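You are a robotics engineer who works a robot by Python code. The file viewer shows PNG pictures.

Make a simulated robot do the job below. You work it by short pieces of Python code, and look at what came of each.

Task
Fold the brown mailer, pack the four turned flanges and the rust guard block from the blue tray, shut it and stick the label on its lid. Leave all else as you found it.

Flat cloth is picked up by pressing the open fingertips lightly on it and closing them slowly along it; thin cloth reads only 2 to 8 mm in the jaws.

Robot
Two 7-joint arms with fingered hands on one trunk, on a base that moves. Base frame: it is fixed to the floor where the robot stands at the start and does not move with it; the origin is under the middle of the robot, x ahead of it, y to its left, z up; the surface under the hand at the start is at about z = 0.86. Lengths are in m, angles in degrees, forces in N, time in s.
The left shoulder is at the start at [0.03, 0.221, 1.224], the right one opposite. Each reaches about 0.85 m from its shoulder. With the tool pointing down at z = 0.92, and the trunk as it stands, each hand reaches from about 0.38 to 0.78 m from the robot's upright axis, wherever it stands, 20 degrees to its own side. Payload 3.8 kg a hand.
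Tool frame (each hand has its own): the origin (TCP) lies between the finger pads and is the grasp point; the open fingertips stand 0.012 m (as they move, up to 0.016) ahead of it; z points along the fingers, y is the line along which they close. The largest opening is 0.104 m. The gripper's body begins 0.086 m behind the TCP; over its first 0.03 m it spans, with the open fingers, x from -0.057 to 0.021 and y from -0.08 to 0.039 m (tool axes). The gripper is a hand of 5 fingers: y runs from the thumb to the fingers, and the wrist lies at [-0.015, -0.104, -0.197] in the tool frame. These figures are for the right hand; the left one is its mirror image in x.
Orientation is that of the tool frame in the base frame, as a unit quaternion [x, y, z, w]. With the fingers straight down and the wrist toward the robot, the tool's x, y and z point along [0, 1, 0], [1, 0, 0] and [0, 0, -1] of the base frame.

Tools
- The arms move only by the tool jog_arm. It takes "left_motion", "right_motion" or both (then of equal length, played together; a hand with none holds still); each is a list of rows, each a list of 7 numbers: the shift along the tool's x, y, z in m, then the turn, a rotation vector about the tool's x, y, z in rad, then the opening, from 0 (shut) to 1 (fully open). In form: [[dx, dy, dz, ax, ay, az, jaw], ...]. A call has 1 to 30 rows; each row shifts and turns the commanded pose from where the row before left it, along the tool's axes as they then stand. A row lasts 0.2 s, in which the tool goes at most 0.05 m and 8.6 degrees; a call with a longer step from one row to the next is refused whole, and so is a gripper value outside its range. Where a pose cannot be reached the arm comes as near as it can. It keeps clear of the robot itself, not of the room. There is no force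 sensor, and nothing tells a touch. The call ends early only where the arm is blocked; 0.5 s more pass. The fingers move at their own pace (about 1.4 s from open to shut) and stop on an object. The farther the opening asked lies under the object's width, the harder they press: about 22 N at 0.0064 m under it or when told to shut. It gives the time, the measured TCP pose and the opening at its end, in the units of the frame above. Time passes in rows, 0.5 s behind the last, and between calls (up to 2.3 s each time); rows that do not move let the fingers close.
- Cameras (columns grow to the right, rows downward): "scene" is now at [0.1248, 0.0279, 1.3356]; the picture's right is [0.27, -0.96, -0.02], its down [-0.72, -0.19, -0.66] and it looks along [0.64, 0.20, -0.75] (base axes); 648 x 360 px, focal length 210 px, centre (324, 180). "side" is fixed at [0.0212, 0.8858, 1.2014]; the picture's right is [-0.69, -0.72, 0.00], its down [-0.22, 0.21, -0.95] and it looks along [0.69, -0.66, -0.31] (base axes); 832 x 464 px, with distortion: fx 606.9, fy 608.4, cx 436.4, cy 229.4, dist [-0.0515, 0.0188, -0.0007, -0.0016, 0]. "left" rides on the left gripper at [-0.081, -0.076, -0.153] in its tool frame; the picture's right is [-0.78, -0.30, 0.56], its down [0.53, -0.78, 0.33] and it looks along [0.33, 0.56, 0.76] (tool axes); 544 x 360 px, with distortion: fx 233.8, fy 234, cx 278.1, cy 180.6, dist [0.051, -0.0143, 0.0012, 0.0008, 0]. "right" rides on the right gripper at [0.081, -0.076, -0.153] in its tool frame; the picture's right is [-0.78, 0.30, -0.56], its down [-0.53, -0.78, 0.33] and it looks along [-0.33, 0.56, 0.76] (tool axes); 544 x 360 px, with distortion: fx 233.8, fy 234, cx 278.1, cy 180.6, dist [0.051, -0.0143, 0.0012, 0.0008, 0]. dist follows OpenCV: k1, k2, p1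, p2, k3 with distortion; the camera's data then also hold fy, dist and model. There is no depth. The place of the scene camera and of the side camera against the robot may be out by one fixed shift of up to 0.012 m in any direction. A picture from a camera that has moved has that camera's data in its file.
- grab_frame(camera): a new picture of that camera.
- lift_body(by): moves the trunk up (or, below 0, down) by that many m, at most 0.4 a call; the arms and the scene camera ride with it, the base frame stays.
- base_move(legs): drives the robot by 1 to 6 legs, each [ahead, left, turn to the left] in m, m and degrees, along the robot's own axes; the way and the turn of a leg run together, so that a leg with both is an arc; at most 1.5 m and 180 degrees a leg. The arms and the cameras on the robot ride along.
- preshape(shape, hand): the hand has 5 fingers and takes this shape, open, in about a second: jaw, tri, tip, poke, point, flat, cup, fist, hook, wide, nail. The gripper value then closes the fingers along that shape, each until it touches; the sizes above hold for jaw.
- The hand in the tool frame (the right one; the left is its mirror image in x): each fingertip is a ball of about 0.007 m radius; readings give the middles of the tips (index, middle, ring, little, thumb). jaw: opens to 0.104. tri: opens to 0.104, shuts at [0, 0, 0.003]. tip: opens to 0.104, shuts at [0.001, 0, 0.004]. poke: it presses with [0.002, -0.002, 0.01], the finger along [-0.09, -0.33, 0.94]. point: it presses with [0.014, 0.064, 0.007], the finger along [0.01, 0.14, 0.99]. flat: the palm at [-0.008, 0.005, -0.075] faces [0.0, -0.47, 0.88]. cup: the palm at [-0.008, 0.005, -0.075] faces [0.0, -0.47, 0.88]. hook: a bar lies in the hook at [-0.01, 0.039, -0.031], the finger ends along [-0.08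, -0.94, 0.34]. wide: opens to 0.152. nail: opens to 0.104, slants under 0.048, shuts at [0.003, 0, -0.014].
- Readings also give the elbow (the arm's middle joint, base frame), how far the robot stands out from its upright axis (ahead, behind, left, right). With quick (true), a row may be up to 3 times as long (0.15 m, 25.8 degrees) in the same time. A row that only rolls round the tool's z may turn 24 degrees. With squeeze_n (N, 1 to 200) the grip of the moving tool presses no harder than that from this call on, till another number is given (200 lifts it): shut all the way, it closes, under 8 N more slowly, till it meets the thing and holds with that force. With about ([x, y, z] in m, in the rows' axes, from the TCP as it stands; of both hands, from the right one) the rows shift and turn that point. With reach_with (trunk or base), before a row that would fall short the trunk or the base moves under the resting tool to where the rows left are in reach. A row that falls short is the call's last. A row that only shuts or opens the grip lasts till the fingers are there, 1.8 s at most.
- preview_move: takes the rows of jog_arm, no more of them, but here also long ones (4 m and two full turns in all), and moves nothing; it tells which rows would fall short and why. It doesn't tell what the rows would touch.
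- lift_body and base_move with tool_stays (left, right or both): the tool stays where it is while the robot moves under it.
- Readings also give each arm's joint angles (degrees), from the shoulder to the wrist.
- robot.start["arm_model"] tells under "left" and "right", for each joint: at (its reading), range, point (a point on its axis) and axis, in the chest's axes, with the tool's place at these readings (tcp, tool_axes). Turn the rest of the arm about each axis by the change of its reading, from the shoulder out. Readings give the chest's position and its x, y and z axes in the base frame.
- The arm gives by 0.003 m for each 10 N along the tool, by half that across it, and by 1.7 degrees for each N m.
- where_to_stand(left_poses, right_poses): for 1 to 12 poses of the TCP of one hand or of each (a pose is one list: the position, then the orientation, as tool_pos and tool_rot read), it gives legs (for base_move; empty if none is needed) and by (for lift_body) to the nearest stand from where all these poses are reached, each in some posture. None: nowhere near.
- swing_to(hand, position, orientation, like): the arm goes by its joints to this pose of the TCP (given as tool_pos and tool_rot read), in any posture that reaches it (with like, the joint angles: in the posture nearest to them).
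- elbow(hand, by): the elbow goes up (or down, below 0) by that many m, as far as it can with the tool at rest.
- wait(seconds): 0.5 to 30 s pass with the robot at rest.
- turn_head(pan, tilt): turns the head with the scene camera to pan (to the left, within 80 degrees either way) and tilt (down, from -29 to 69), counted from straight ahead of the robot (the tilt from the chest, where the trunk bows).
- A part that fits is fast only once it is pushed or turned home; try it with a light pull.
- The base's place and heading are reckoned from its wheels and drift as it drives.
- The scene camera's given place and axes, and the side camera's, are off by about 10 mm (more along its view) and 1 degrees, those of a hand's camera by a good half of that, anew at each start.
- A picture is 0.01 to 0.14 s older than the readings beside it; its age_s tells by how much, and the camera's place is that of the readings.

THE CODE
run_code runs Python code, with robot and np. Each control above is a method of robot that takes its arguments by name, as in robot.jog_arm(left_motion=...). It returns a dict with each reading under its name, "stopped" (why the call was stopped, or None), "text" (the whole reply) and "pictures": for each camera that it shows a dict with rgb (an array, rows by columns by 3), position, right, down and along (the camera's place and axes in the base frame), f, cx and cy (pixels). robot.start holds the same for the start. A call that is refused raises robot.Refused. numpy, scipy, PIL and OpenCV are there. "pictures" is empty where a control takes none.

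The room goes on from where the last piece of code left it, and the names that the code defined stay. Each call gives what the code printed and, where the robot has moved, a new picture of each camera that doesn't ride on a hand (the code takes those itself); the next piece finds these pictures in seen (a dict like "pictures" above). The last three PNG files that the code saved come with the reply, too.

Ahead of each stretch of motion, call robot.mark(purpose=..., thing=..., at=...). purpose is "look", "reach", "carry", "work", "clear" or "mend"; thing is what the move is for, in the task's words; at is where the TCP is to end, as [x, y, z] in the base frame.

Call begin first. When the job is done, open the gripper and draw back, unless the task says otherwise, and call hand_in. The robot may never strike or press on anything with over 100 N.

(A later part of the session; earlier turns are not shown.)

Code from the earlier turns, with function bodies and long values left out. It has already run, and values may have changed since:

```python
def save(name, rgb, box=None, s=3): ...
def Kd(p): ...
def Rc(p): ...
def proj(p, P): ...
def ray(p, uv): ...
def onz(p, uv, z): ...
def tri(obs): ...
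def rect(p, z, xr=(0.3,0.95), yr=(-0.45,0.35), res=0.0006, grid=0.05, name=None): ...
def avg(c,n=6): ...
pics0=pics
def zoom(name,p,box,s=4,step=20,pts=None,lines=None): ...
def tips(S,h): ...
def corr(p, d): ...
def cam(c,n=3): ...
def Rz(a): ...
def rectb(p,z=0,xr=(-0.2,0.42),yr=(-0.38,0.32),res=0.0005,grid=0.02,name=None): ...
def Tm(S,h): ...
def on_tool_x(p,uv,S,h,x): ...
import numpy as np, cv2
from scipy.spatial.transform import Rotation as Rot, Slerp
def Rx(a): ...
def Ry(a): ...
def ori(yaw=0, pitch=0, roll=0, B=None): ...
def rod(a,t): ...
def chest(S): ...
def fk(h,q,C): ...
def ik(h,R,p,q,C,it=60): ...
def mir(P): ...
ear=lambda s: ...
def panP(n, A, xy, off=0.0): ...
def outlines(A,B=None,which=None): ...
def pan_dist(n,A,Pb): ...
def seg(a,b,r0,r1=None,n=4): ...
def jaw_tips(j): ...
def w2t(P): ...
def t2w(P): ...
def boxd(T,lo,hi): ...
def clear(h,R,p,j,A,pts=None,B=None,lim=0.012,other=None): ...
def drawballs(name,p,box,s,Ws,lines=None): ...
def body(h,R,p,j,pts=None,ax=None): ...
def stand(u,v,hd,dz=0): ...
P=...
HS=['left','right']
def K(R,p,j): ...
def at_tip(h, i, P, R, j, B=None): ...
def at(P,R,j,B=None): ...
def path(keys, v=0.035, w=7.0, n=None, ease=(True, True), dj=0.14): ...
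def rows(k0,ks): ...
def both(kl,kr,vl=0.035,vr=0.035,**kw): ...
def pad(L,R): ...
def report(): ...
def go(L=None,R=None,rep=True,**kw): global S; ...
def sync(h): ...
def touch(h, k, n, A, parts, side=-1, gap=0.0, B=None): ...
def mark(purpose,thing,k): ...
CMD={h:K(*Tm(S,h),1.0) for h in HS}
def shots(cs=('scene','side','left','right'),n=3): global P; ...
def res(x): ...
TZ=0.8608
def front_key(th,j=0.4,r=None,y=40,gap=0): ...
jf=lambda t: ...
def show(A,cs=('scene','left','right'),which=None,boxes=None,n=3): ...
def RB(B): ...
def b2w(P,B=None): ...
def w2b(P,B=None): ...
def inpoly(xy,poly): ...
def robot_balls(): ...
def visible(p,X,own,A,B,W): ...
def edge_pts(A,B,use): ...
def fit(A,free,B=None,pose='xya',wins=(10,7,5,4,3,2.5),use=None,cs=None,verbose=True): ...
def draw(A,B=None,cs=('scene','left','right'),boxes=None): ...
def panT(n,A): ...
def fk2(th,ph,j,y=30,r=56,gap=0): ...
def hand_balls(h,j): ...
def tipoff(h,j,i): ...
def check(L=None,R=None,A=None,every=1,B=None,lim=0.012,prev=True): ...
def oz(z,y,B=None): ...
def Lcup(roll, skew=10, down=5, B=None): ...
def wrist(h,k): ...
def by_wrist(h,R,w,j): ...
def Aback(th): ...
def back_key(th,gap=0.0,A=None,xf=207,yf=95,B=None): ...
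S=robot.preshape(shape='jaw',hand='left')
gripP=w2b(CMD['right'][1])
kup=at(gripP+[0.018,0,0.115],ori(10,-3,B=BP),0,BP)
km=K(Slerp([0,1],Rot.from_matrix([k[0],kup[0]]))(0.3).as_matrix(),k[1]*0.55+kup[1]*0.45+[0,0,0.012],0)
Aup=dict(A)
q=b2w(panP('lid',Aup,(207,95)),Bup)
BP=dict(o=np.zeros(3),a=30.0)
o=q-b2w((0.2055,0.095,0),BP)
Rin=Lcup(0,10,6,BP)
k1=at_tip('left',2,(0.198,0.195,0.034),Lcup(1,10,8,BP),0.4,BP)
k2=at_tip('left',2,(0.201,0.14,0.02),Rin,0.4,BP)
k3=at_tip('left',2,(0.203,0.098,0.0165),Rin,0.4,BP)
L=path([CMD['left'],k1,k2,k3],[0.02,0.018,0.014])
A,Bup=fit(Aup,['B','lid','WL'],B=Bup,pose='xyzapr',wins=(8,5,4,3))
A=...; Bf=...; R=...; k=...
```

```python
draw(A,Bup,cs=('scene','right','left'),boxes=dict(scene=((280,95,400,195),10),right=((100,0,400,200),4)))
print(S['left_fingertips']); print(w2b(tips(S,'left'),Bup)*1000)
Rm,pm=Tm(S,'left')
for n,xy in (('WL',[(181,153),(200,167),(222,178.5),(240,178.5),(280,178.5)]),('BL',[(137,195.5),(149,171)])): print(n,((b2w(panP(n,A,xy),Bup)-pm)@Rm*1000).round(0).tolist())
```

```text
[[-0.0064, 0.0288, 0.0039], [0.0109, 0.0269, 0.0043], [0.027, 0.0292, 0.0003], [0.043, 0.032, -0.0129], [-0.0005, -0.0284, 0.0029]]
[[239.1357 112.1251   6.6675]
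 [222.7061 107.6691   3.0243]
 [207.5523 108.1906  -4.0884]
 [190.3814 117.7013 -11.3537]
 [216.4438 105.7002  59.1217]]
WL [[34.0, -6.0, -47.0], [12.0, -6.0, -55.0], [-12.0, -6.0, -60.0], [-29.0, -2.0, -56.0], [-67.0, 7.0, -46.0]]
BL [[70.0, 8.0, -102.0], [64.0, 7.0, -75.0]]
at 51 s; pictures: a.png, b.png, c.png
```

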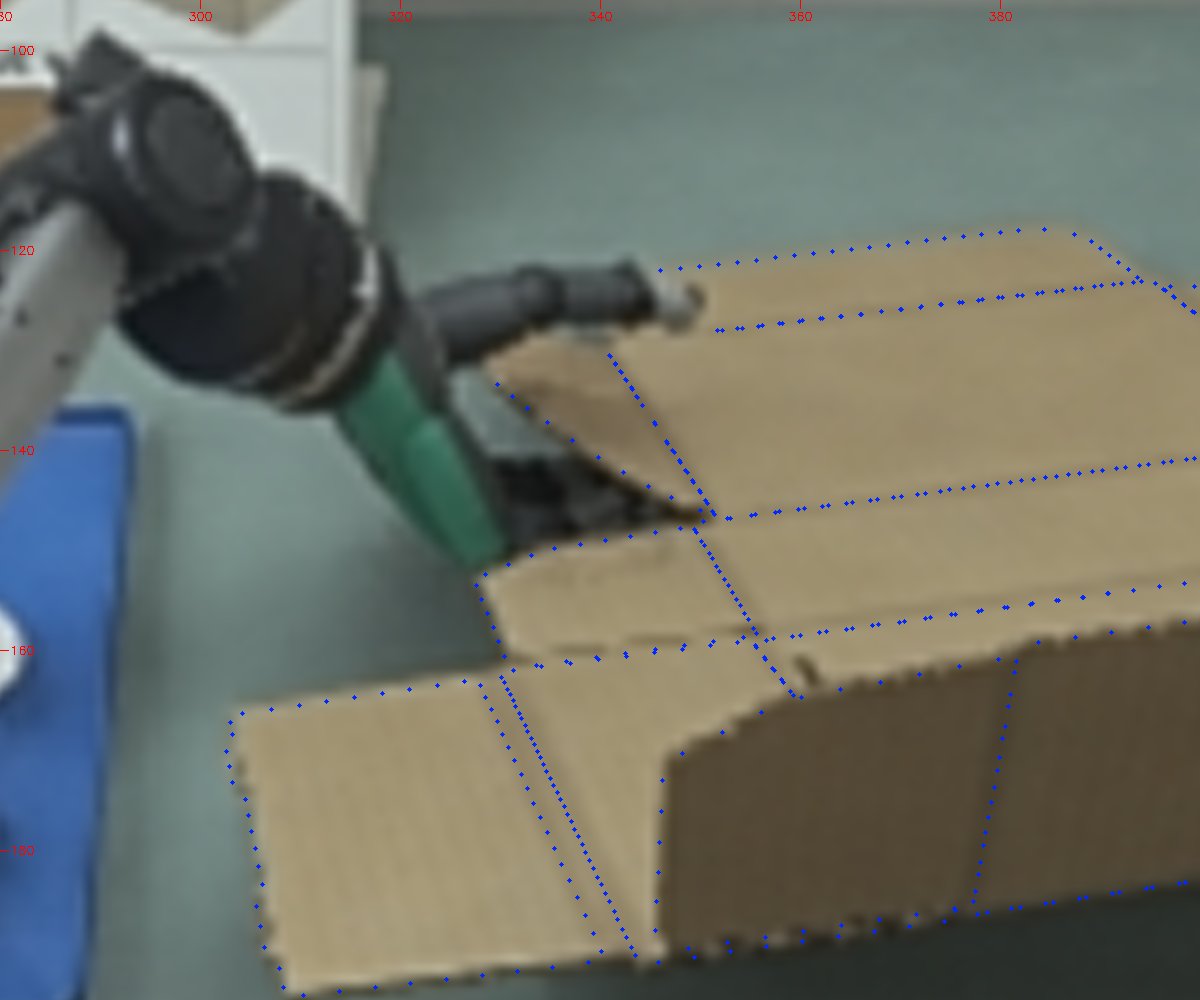

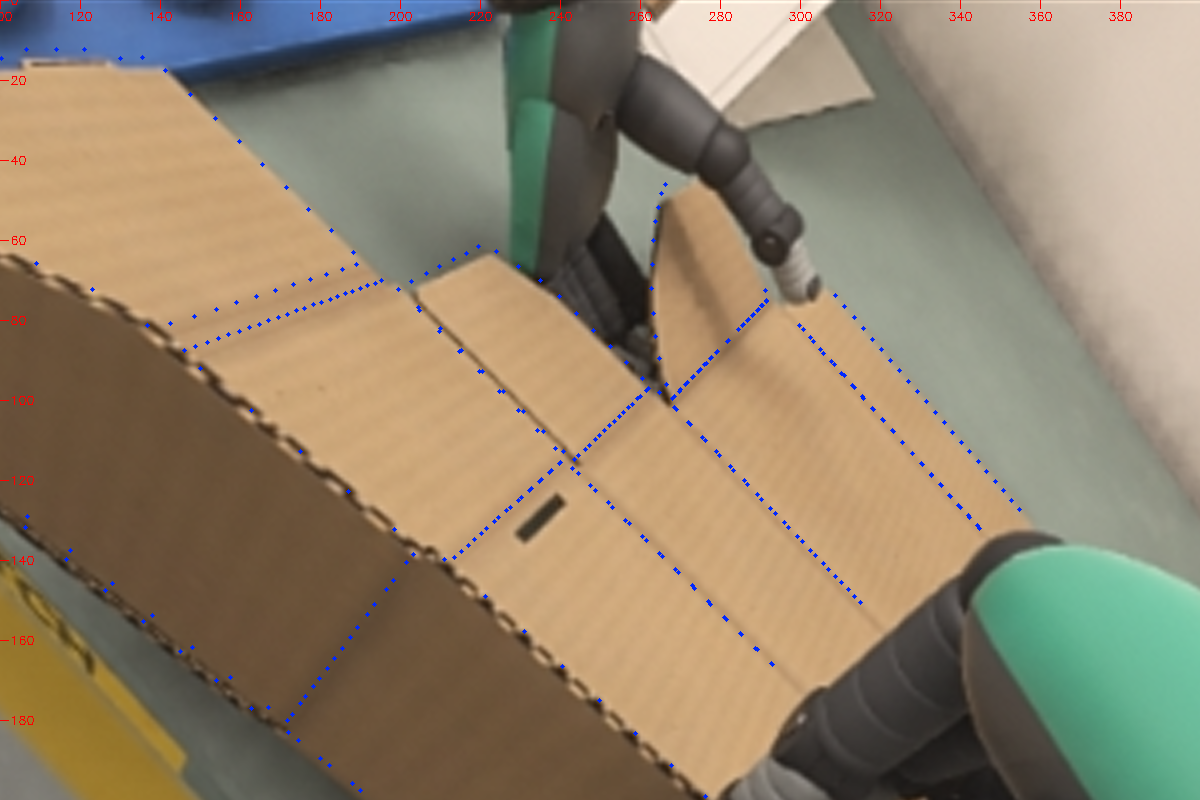

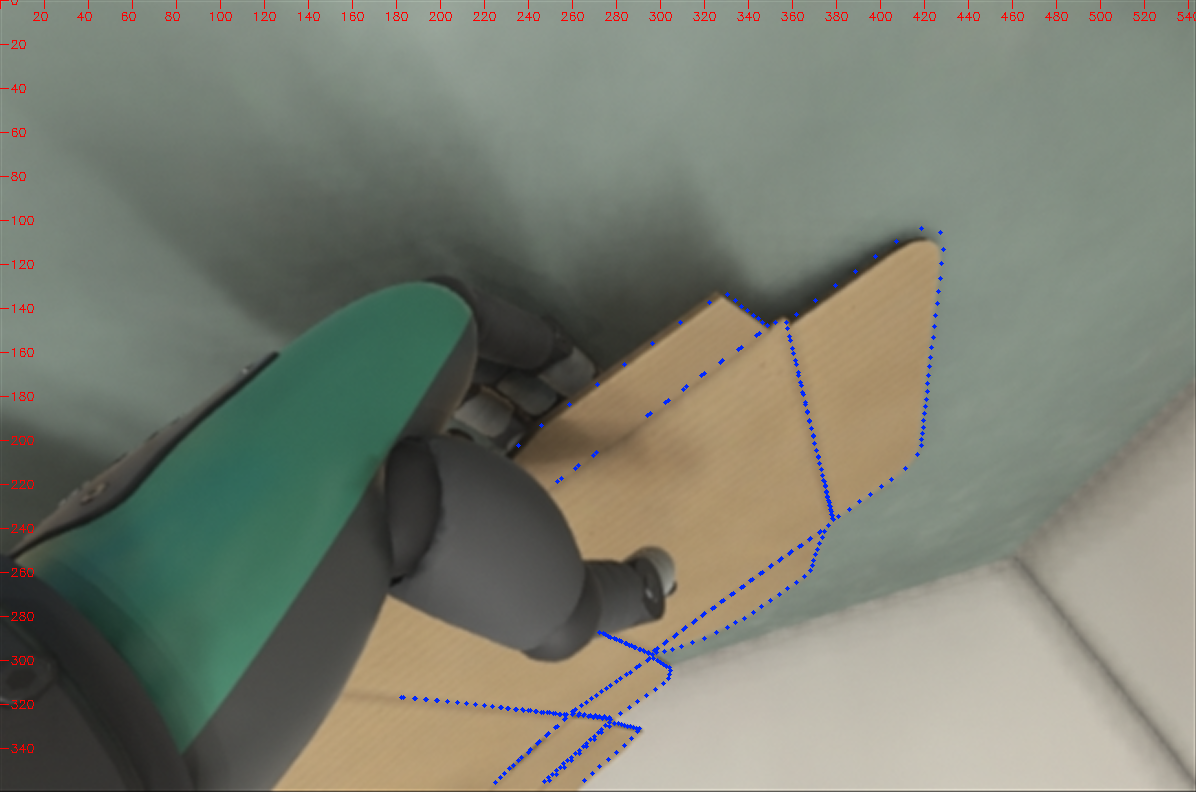

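```python
CAMT={}
for h in HS:
    R0,p0=Tm(robot.start,h); pc=pics0[h]; u,_,vt=np.linalg.svd(Rc(pc)); CAMT[h]=((np.array(pc['position'])-p0)@R0,(u@vt)@R0)
def pose_now(h):
    pc=robot.grab_frame(camera=h)['pictures'][h]; u,_,vt=np.linalg.svd(Rc(pc)); R=(u@vt).T@CAMT[h][1]
    return R,np.array(pc['position'])-R@CAMT[h][0]
for h in HS:
    R,p=pose_now(h); print(h,(p-CMD[h][1])*1000,(p-Tm(S,h)[1])*1000,np.degrees(Rot.from_matrix(R@CMD[h][0].T).as_rotvec()))
shots(('side',),8)
zoom('a.png',P['side'],(400,170,580,280),7)
W=body('left',*Tm(S,'left'),0.4)[0]; drawballs('b.png',P['side'],(400,170,580,280),7,[W])
print((W[:,2]-W[:,3]-TZ).min())
```

```text
left [ 0.2136 -2.5806  6.2961] [-0.4217 -1.4468 -0.6617] [ 0.4855  0.191  -0.1628]
right [-2.9523 -1.9678  0.7317] [-1.7802 -0.5115 -0.8683] [ 0.1882 -0.102  -0.0848]
0.013519304355127937
at 51 s; pictures: a.png, b.png
```

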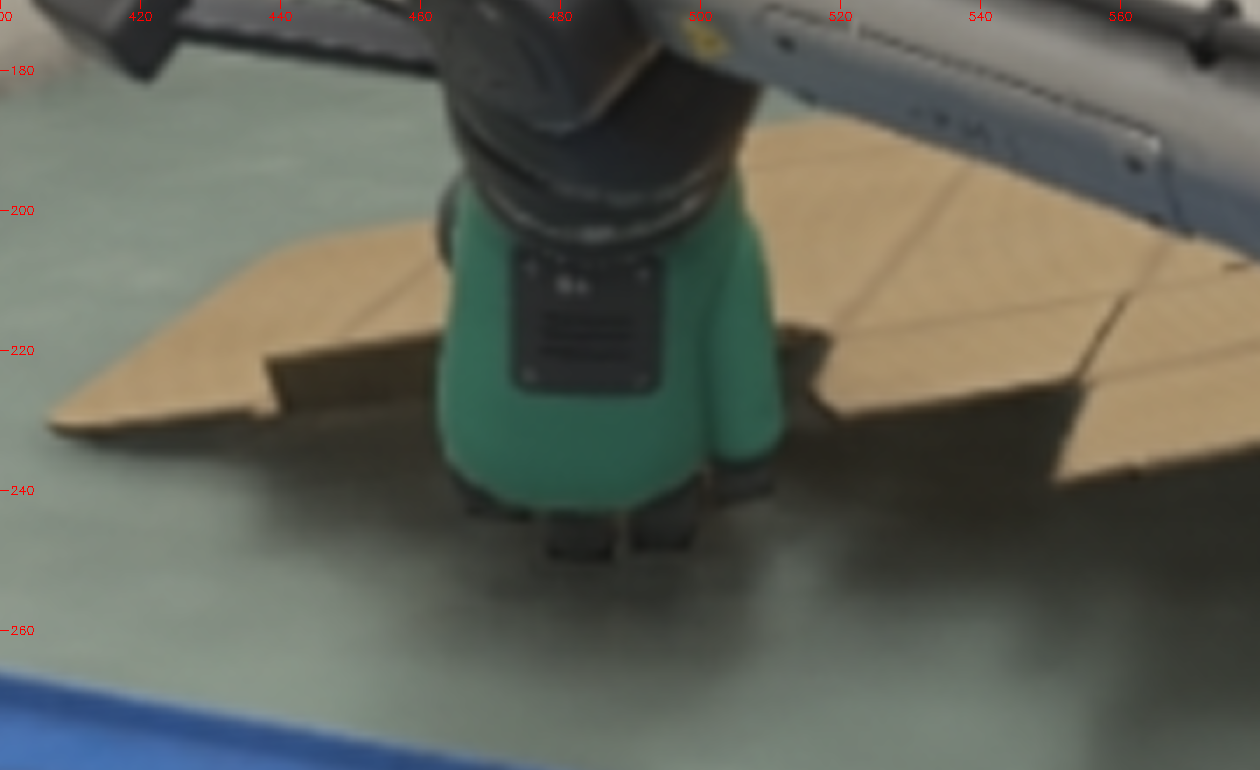

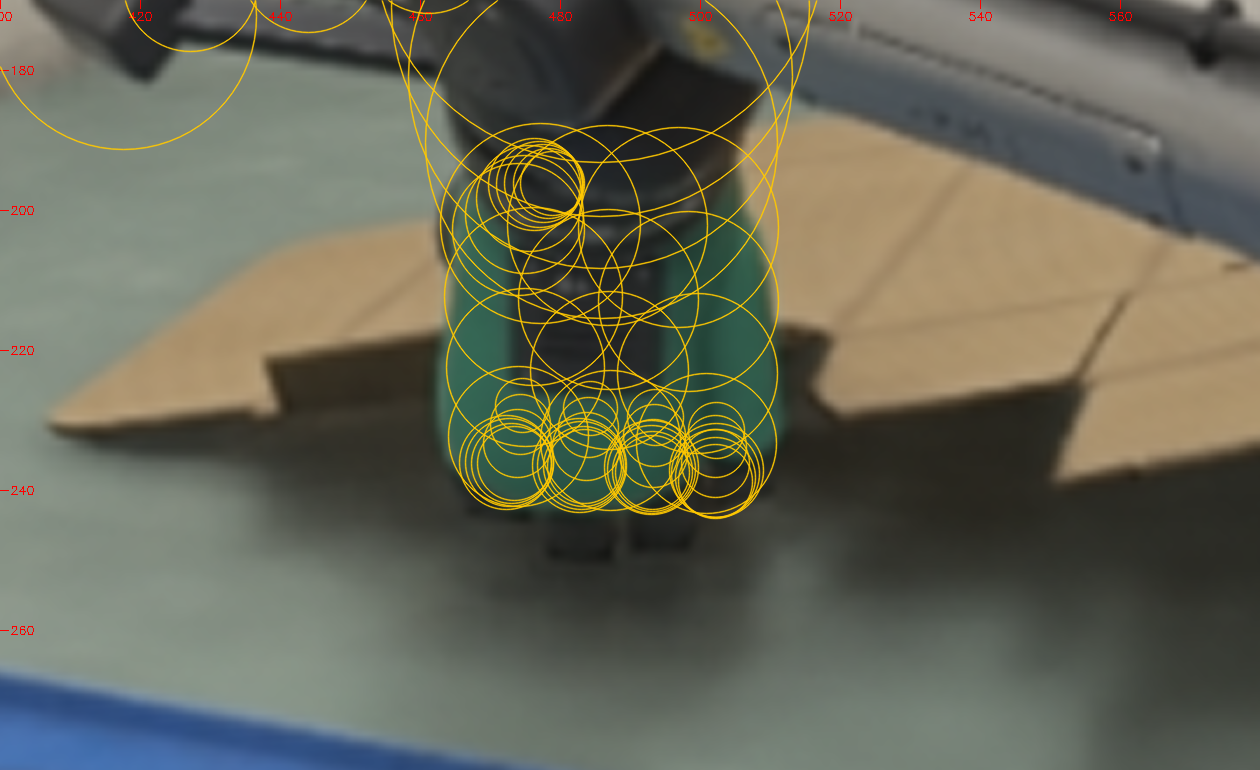

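```python
def _hb(h,j):
    T=jaw_tips(j); out=[];lab=[]
    def add(L,n): out.extend(L); lab.extend([n]*len(L))
    for i,(n,b0,b1) in enumerate([('index',0.001,0.011),('middle',0.008,0.024),('ring',0.006,0.022),('little',0.0,0.008)]):
        mcp=np.array([T[i][0],0.026,-0.08]); bul=b0+(b1-b0)*(1-j); pip=mcp+(T[i]-mcp)*0.53+np.array([0,bul,0.002*(1-j)])
        add([np.r_[T[i],0.007]],n+'_tip'); add(seg(T[i],pip,0.007,0.0095)[1:],n); add(seg(pip,mcp,0.0095,0.011)[1:],n)
    tb=np.array([0.004,-0.03,-0.093]); tm=tb+(T[4]-tb)*0.42+np.array([0,-0.012*(1-j),0])
    add([np.r_[T[4],0.008]],'thumb_tip'); add(seg(T[4],tm,0.008,0.011,5)[1:],'thumb'); add(seg(tm,tb,0.011,0.015)[1:],'thumb')
    for x in (0.003,-0.018,-0.04): add(seg((x,0.018,-0.09),(x*0.7-0.004,-0.035,-0.118),0.016,0.022),'palm')
    add(seg((-0.015,-0.055,-0.132),(-0.015,-0.104,-0.197),0.038,0.045),'wrist')
    add([np.r_[0.085,-0.082,-0.162,0.028]],'cam'); add(seg((0.07,-0.09,-0.17),(0.02,-0.1,-0.18),0.014,n=3),'cam')
    out=np.array(out)
    if h=='left': out[:,0]*=-1
    return out,lab
k=CMD['right']; kr=K(k[0],k[1]+[0,0,0.028]+b2w([0.009,0,0],BP)-BP['o'],0)
k=CMD['left']; kl=K(k[0],k[1]+[0,0,0.0075]+b2w([0,-0.005,0],BP)-BP['o'],0.4)
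L,R=both([k,K(k[0],k[1]+[0,0,0.006],0.4),kl],[CMD['right'],kr],0.005,0.012)
check(L,R,None,every=10)
mark('mend','brown mailer: fingers under the lid',kl); go(L,R)
shots(); B0=dict(Bup); B0['o']=Bup['o']+[0,0,0.021]; B0['p']=22; B0['a']=28.5
A,Bup=fit(A,['F','B','lid','WL'],B=B0,pose='xyzapr',wins=(16,12,8,5,4,3))
Rl,tl=panT('lid',A); print(((w2b(tips(S,'left'),Bup)-tl)@Rl*1000).round(1))
draw(A,Bup,cs=('scene','right','left'),boxes=dict(scene=((280,95,400,195),10),right=((100,0,400,200),4)))
```

```text
0 l [196. 209.  48.] j0.40 [ 47.  10. -11.  53.  52. -65. 125.]  table/middle -0
0 r [-30.  19. 170.] j0.00 [ 45.  21. -30. 111.  42. -98.   9.]  
3 l [199. 205.  53.] j0.40 [ 48.  10. -11.  53.  51. -65. 126.]  table/middle 5
3 r [-23.  23. 193.] j0.00 [ 51.  22. -32. 109.  46. -98.  11.]  
every row is in reach
left box [198.7 203.5  53.9] off cmd (box axes, mm) [-0.2 -1.4  1.3] 0.3 deg w 0.0445 [47.9, 9.9, -11.4, 53.7, 50.9, -65.1, 126.7] elbow [-0.12  0.41  0.18]
right box [-23.3  21.4 193.5] off cmd (box axes, mm) [-0.  -1.4  0.5] 0.2 deg w 0.0 [48.7, 18.8, -28.3, 109.2, 42.7, -101.2, 8.3] elbow [-0.28 -0.14  0.18]
t 52.6 stopped None chest [-0.0109, 0.0001, 1.2257] [0.0024, -0.0018, -0.0]
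fit table [ 91.3  -2.7 117.1] a 26.3 p 21.5 r 1.2 F=81.9(0.3) B=6.8(0.2) lid=-2.1(0.2) WL=22.2(0.4) n [467, 177, 360, 384] med 0.42
[[238.8 112.2 -20.4]
 [223.1 108.1 -26.2]
 [207.  107.7 -30.1]
 [189.5 116.8 -37. ]
 [217.9 106.8  32.9]]
at 53 s; pictures: scene, side, a.png, b.png, c.png
```

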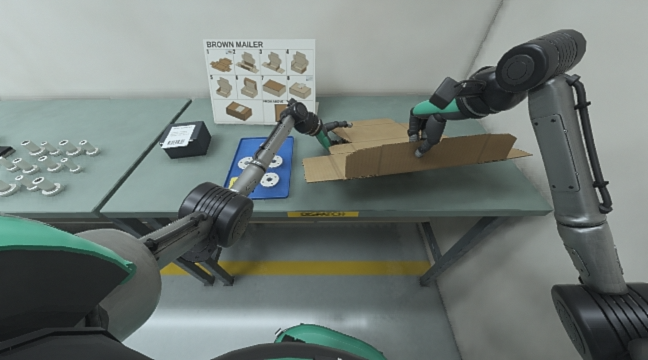

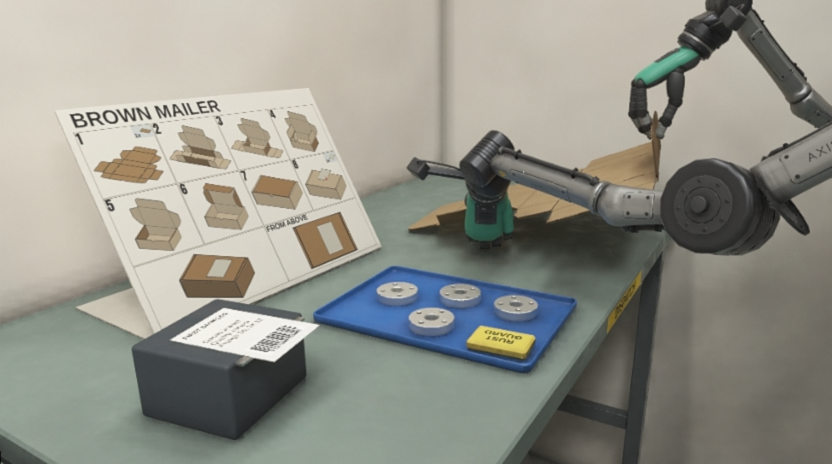

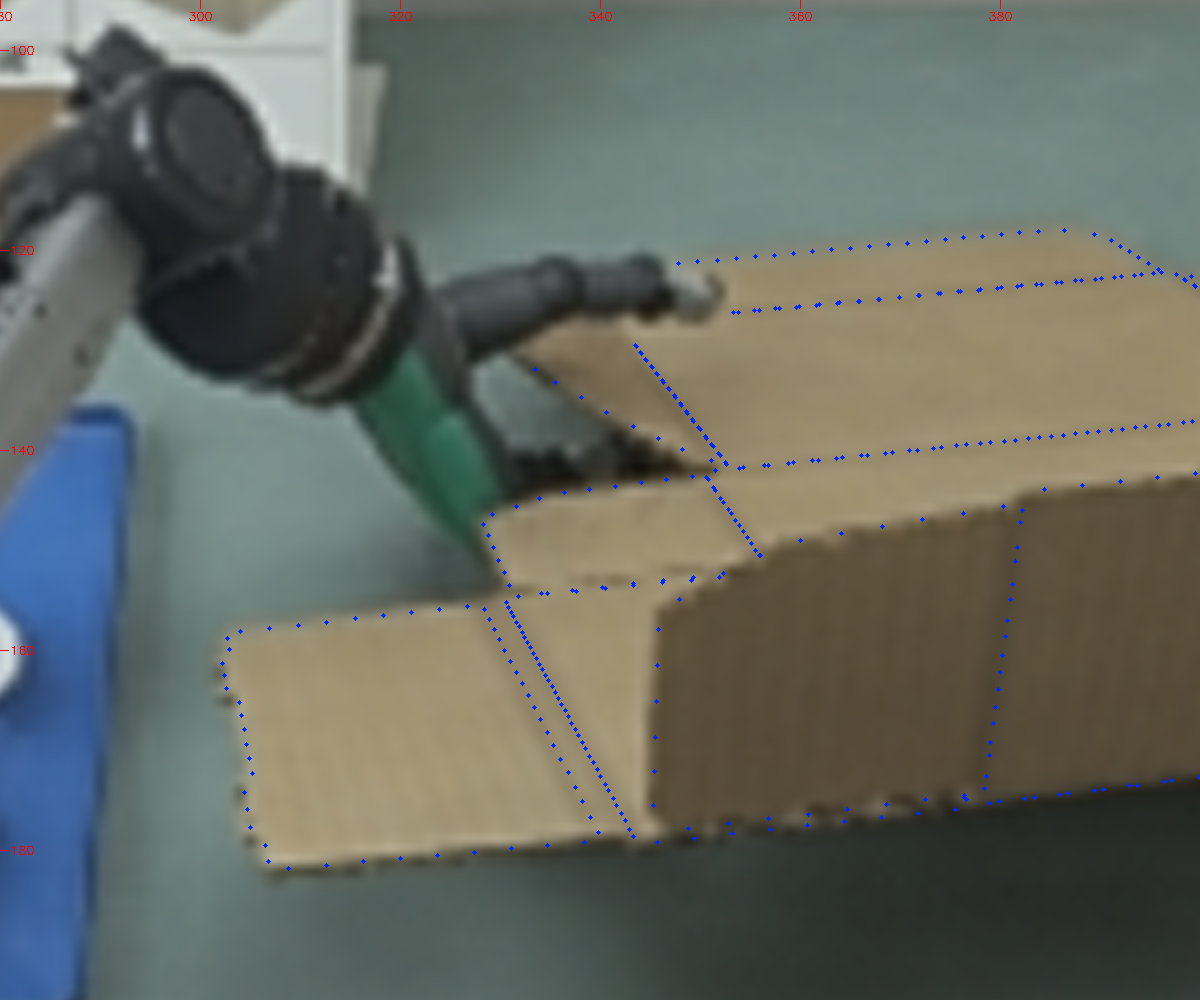

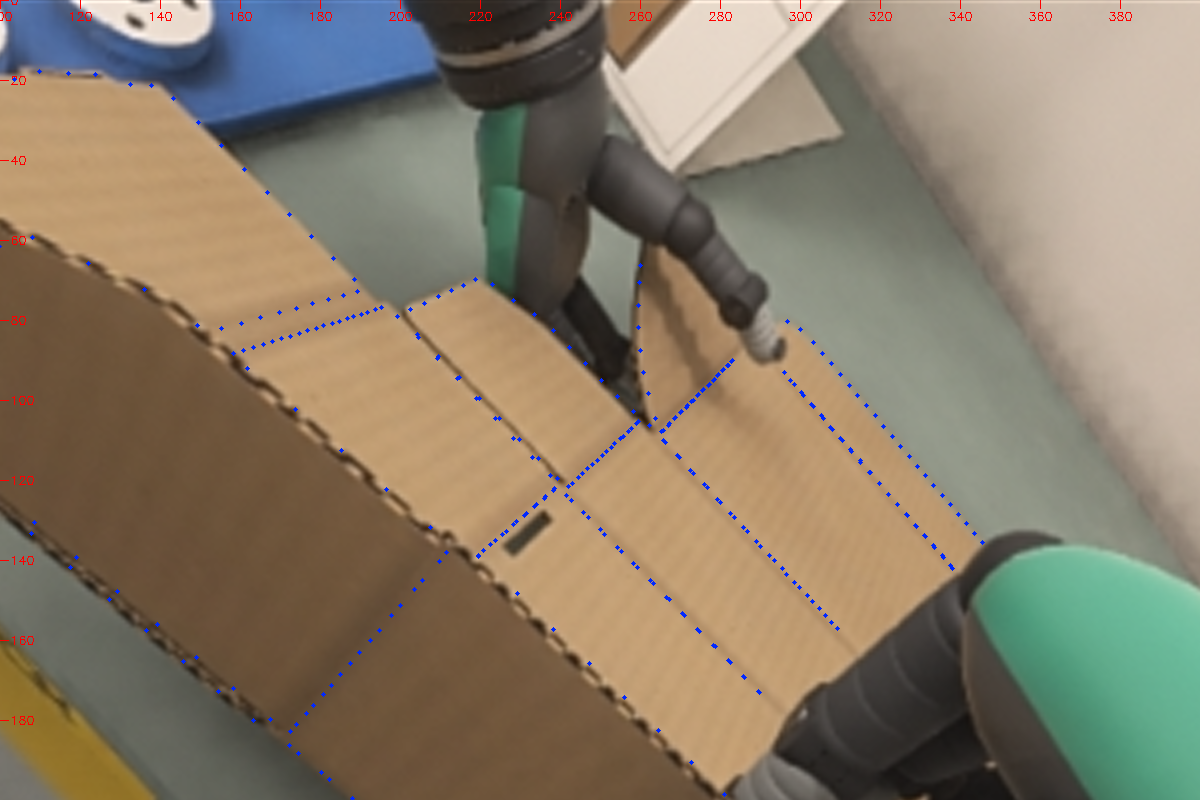

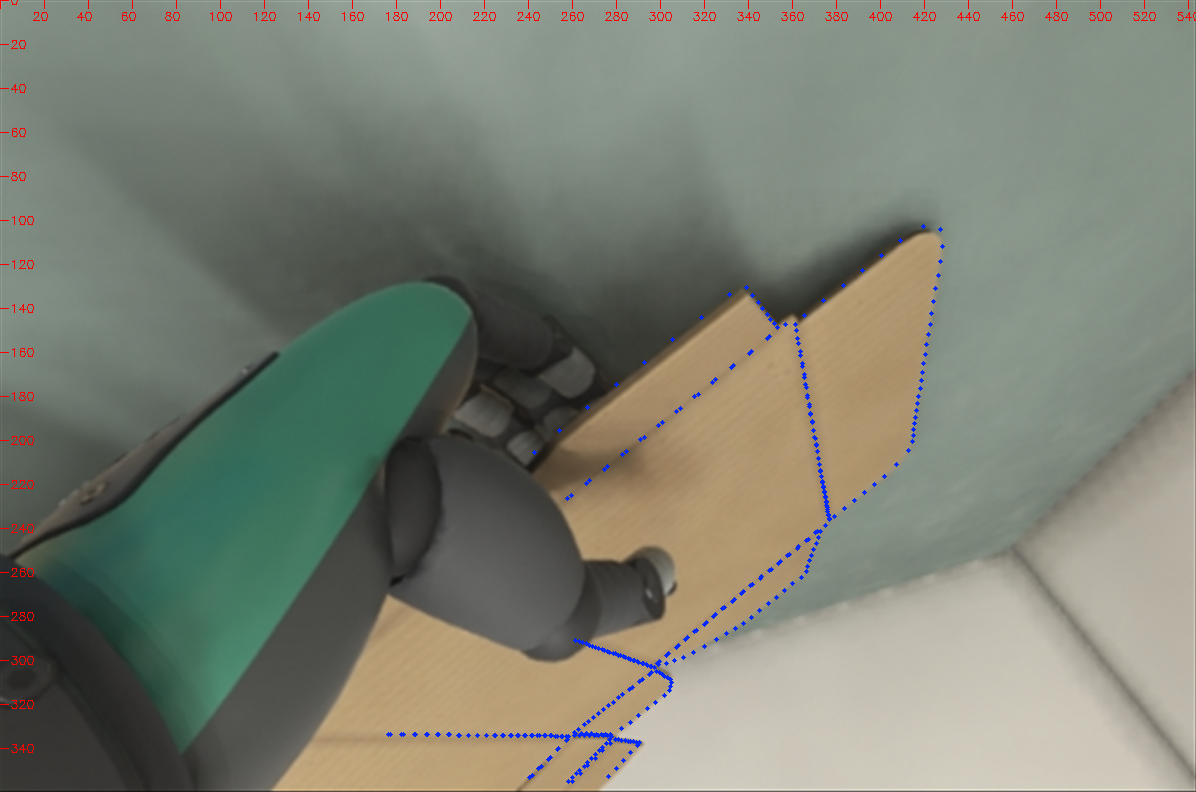

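```python
q=b2w(panP('lid',A,(207,108)),Bup)
BP=dict(o=np.zeros(3),a=26.3); o=q-b2w((0.2055,0.108,0),BP); BP['o']=np.r_[o[:2],0.863]; print(w2t(BP['o']))
gp=w2b(CMD['right'][1],Bup); print(gp)
kd=at((-0.0775,gp[1],0.05),ori(8,0,B=BP),0,BP); k=CMD['right']
R=path([k,K(ori(9,-1,B=BP),k[1]*0.5+kd[1]*0.5+b2w([-0.003,0,0],BP)-BP['o'],0),kd],[0.024,0.015])
mark('work','brown mailer: set the base down',kd); go(None,R)
shots(); B0=dict(BP); B0['o']=BP['o']+[0,0,0.005]; B0['p']=-3
A,Bf=fit({'F':93,'B':5,'WL':24},['F','B','lid','WL'],B=B0,pose='xyzapr',wins=(16,12,8,5,4,3))
Rl,tl=panT('lid',A); print(((w2b(tips(S,'left'),Bf)-tl)@Rl*1000).round(1))
draw(A,Bf,cs=('scene','right','left'))
```

```text
[ 0.0831 -0.0044  0.0022]
[-0.0862  0.042   0.0491]
left box [200.2 202.8  53.3] off cmd (box axes, mm) [ 1.3 -2.1  0.7] 0.2 deg w 0.0425 [47.8, 9.8, -11.2, 53.5, 51.0, -64.9, 126.4] elbow [-0.12  0.41  0.17]
right box [-45.3  13.1  49.8] off cmd (box axes, mm) [ 0.2 -0.3 -0.2] 0.2 deg w 0.0 [26.6, 26.1, -31.1, 114.2, 32.7, -80.1, 7.2] elbow [-0.38 -0.14  0.12]
t 55.1 stopped None chest [-0.0107, 0.0001, 1.2257] [0.0024, -0.0018, -0.0]
fit table [81.5 -2.5  9.9] a 25.9 p -5.0 r 0.4 F=95.6(0.3) B=3.6(0.3) lid=1.9(0.2) WL=24.4(0.3) n [573, 313, 341, 406] med 0.54
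[[231.6 110.5 -16.7]
 [214.9 106.2 -12.5]
 [198.9 105.9 -10.8]
 [181.7 114.5  -7.9]
 [237.4 104.6  40.2]]
at 55 s; pictures: scene, side, a.png, b.png, c.png
```

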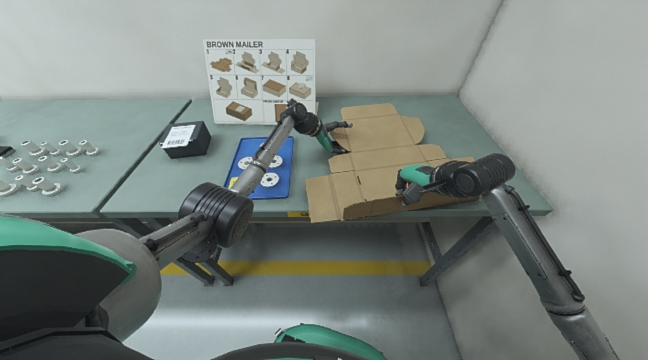

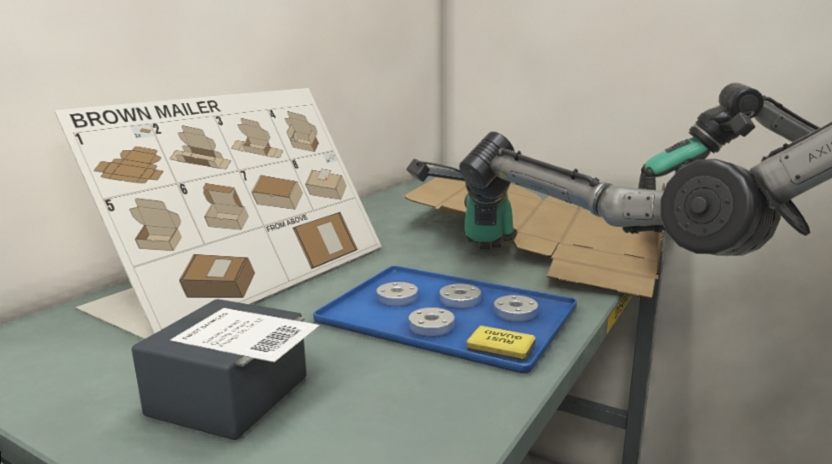

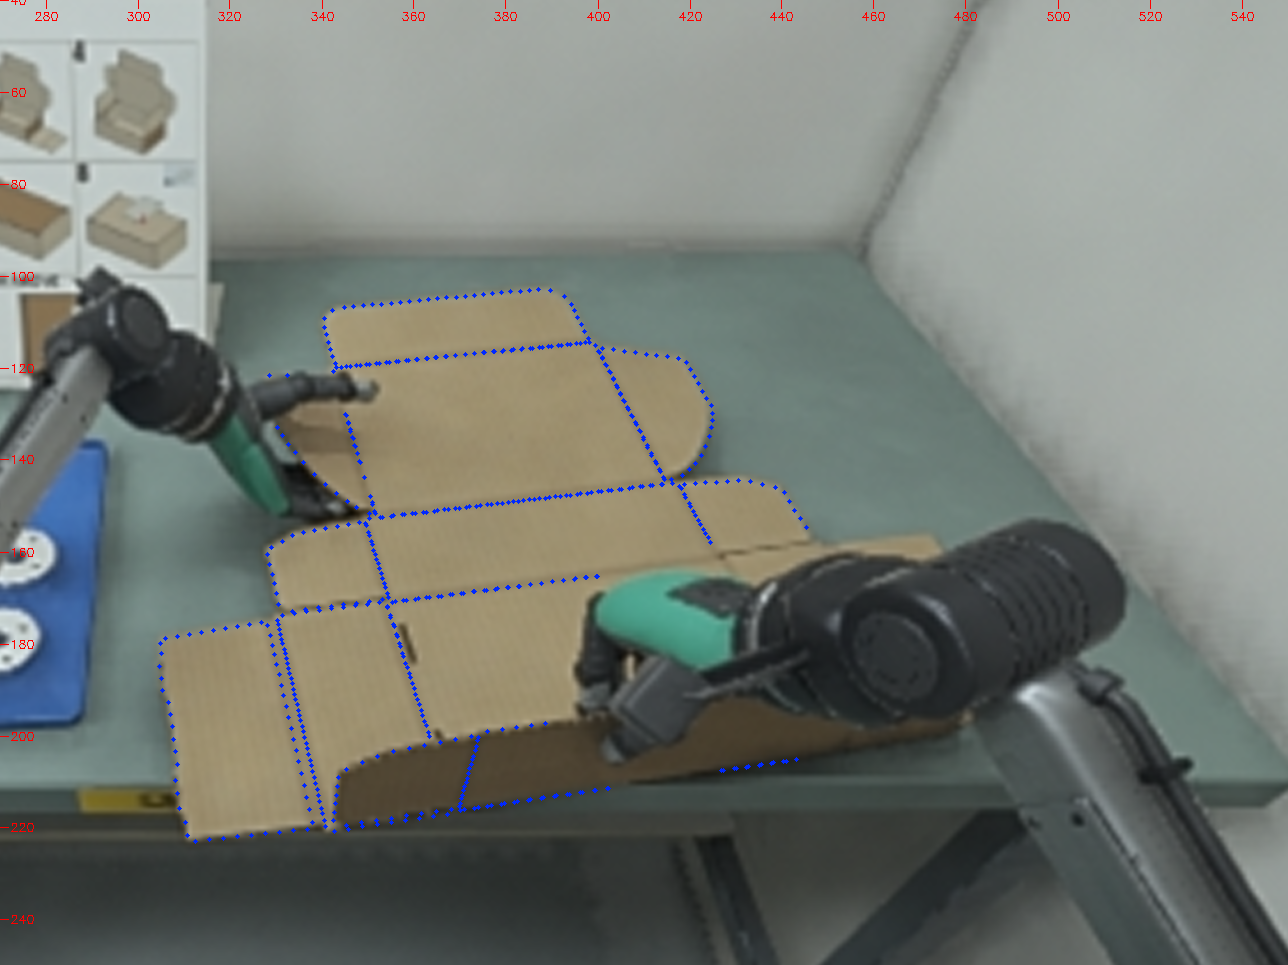

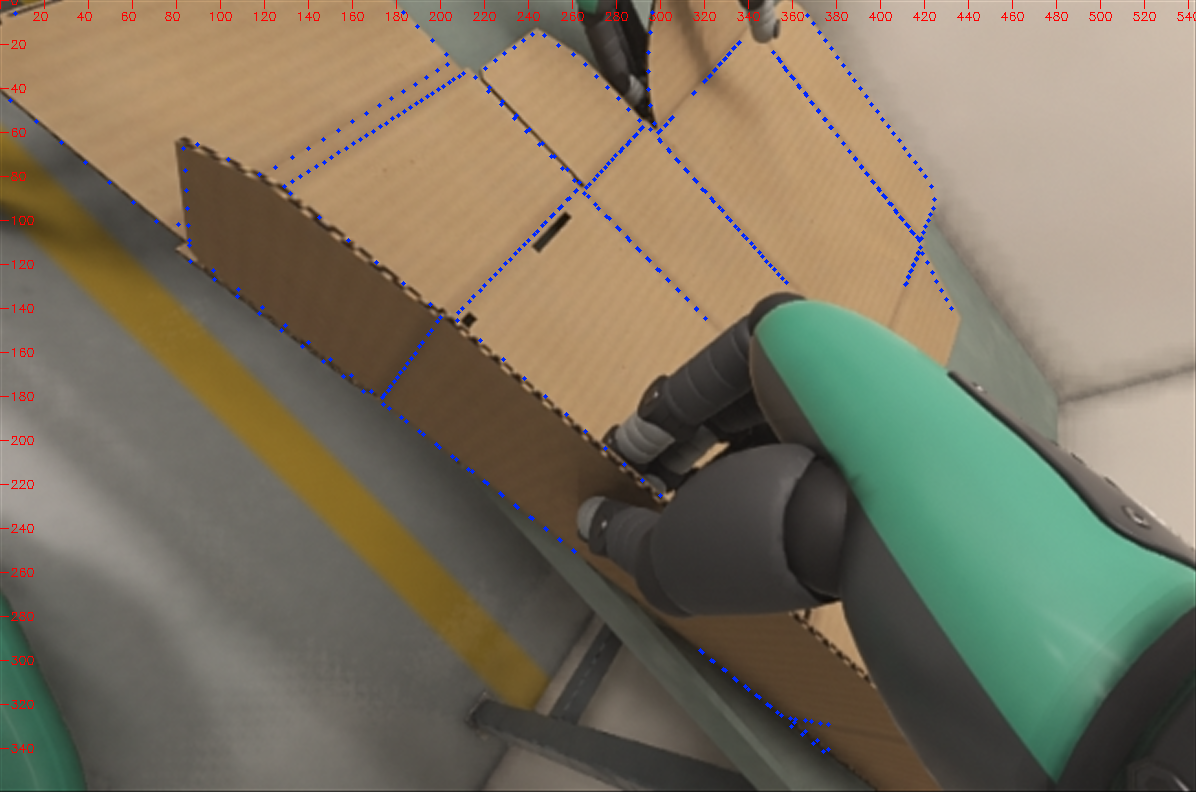

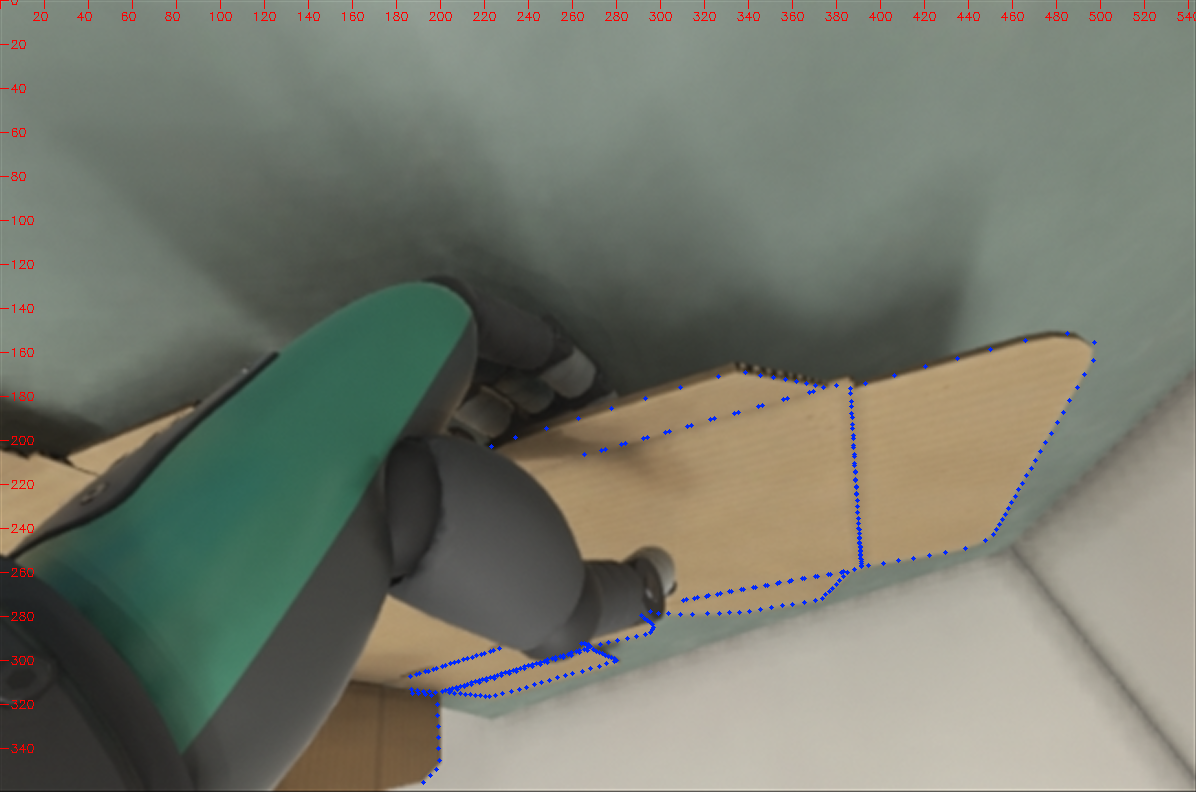

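```python
BOX=dict(o=np.r_[Bf['o'][:2],0.863],a=Bf['a'])
kh=at_tip('right',1,(0.004,0.024,0.007-0.008),ori(1,0),1.0)
k=CMD['right']
R=[K(k[0],k[1],0.45)]
R+=path([R[0],K(ori(3,0),b2w((-0.073,0.04,0.044)),0.85),K(kh[0],kh[1]+[0,0,0.026]+b2w([-0.005,0,0])-BOX['o'],1.0),K(kh[0],kh[1]+[0,0,0.01],1.0),kh],[0.02,0.012,0.007,0.005],dj=0.12)
mark('reach','brown mailer: hold the base',kh); go(None,R)
print(w2b(tips(S,'right'))*1000)
shots(); A,Bf=fit({'F':93,'B':10,'lid':3,'WL':24},['F','B','lid','WL'],pose='xyzapr',wins=(12,8,5,4,3))
Rl,tl=panT('lid',A); print(((w2b(tips(S,'left'),Bf)-tl)@Rl*1000).round(1))
draw(A,Bf,cs=('scene','right','left'))
```

```text
left box [225.  109.9  53.2] off cmd (box axes, mm) [-0.2 -2.3  0.6] 0.4 deg w 0.0424 [47.7, 9.8, -11.2, 53.5, 51.0, -64.7, 126.2] elbow [-0.12  0.41  0.17]
right box [-53.9  32.3   9.5] off cmd (box axes, mm) [ 1.3 -1.7  6.8] 1.1 deg w 0.1023 [24.9, 23.0, -33.2, 107.4, 24.0, -73.5, 12.6] elbow [-0.38 -0.13  0.12]
t 59.2 stopped None chest [-0.0114, -0.0001, 1.2257] [0.0024, -0.0018, -0.0]
[[   0.5985   38.9935    6.0231]
 [   5.1265   22.1701    7.8831]
 [   5.9204    6.1935   10.7675]
 [   3.4874   -9.5562   30.3919]
 [-113.0245   31.5313    6.2597]]
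fit table [82.9 -2.5  1.8] a 25.6 p -0.1 r 0.4 F=93.1(0.4) B=16.1(0.3) lid=1.4(0.3) WL=23.5(0.4) n [586, 316, 283, 317] med 0.53
[[230.2 112.3 -21. ]
 [214.1 107.9 -14.9]
 [198.4 107.5 -11.2]
 [181.1 117.1  -7.1]
 [242.7 106.5  34.8]]
at 59 s; pictures: scene, side, a.png, b.png, c.png
```

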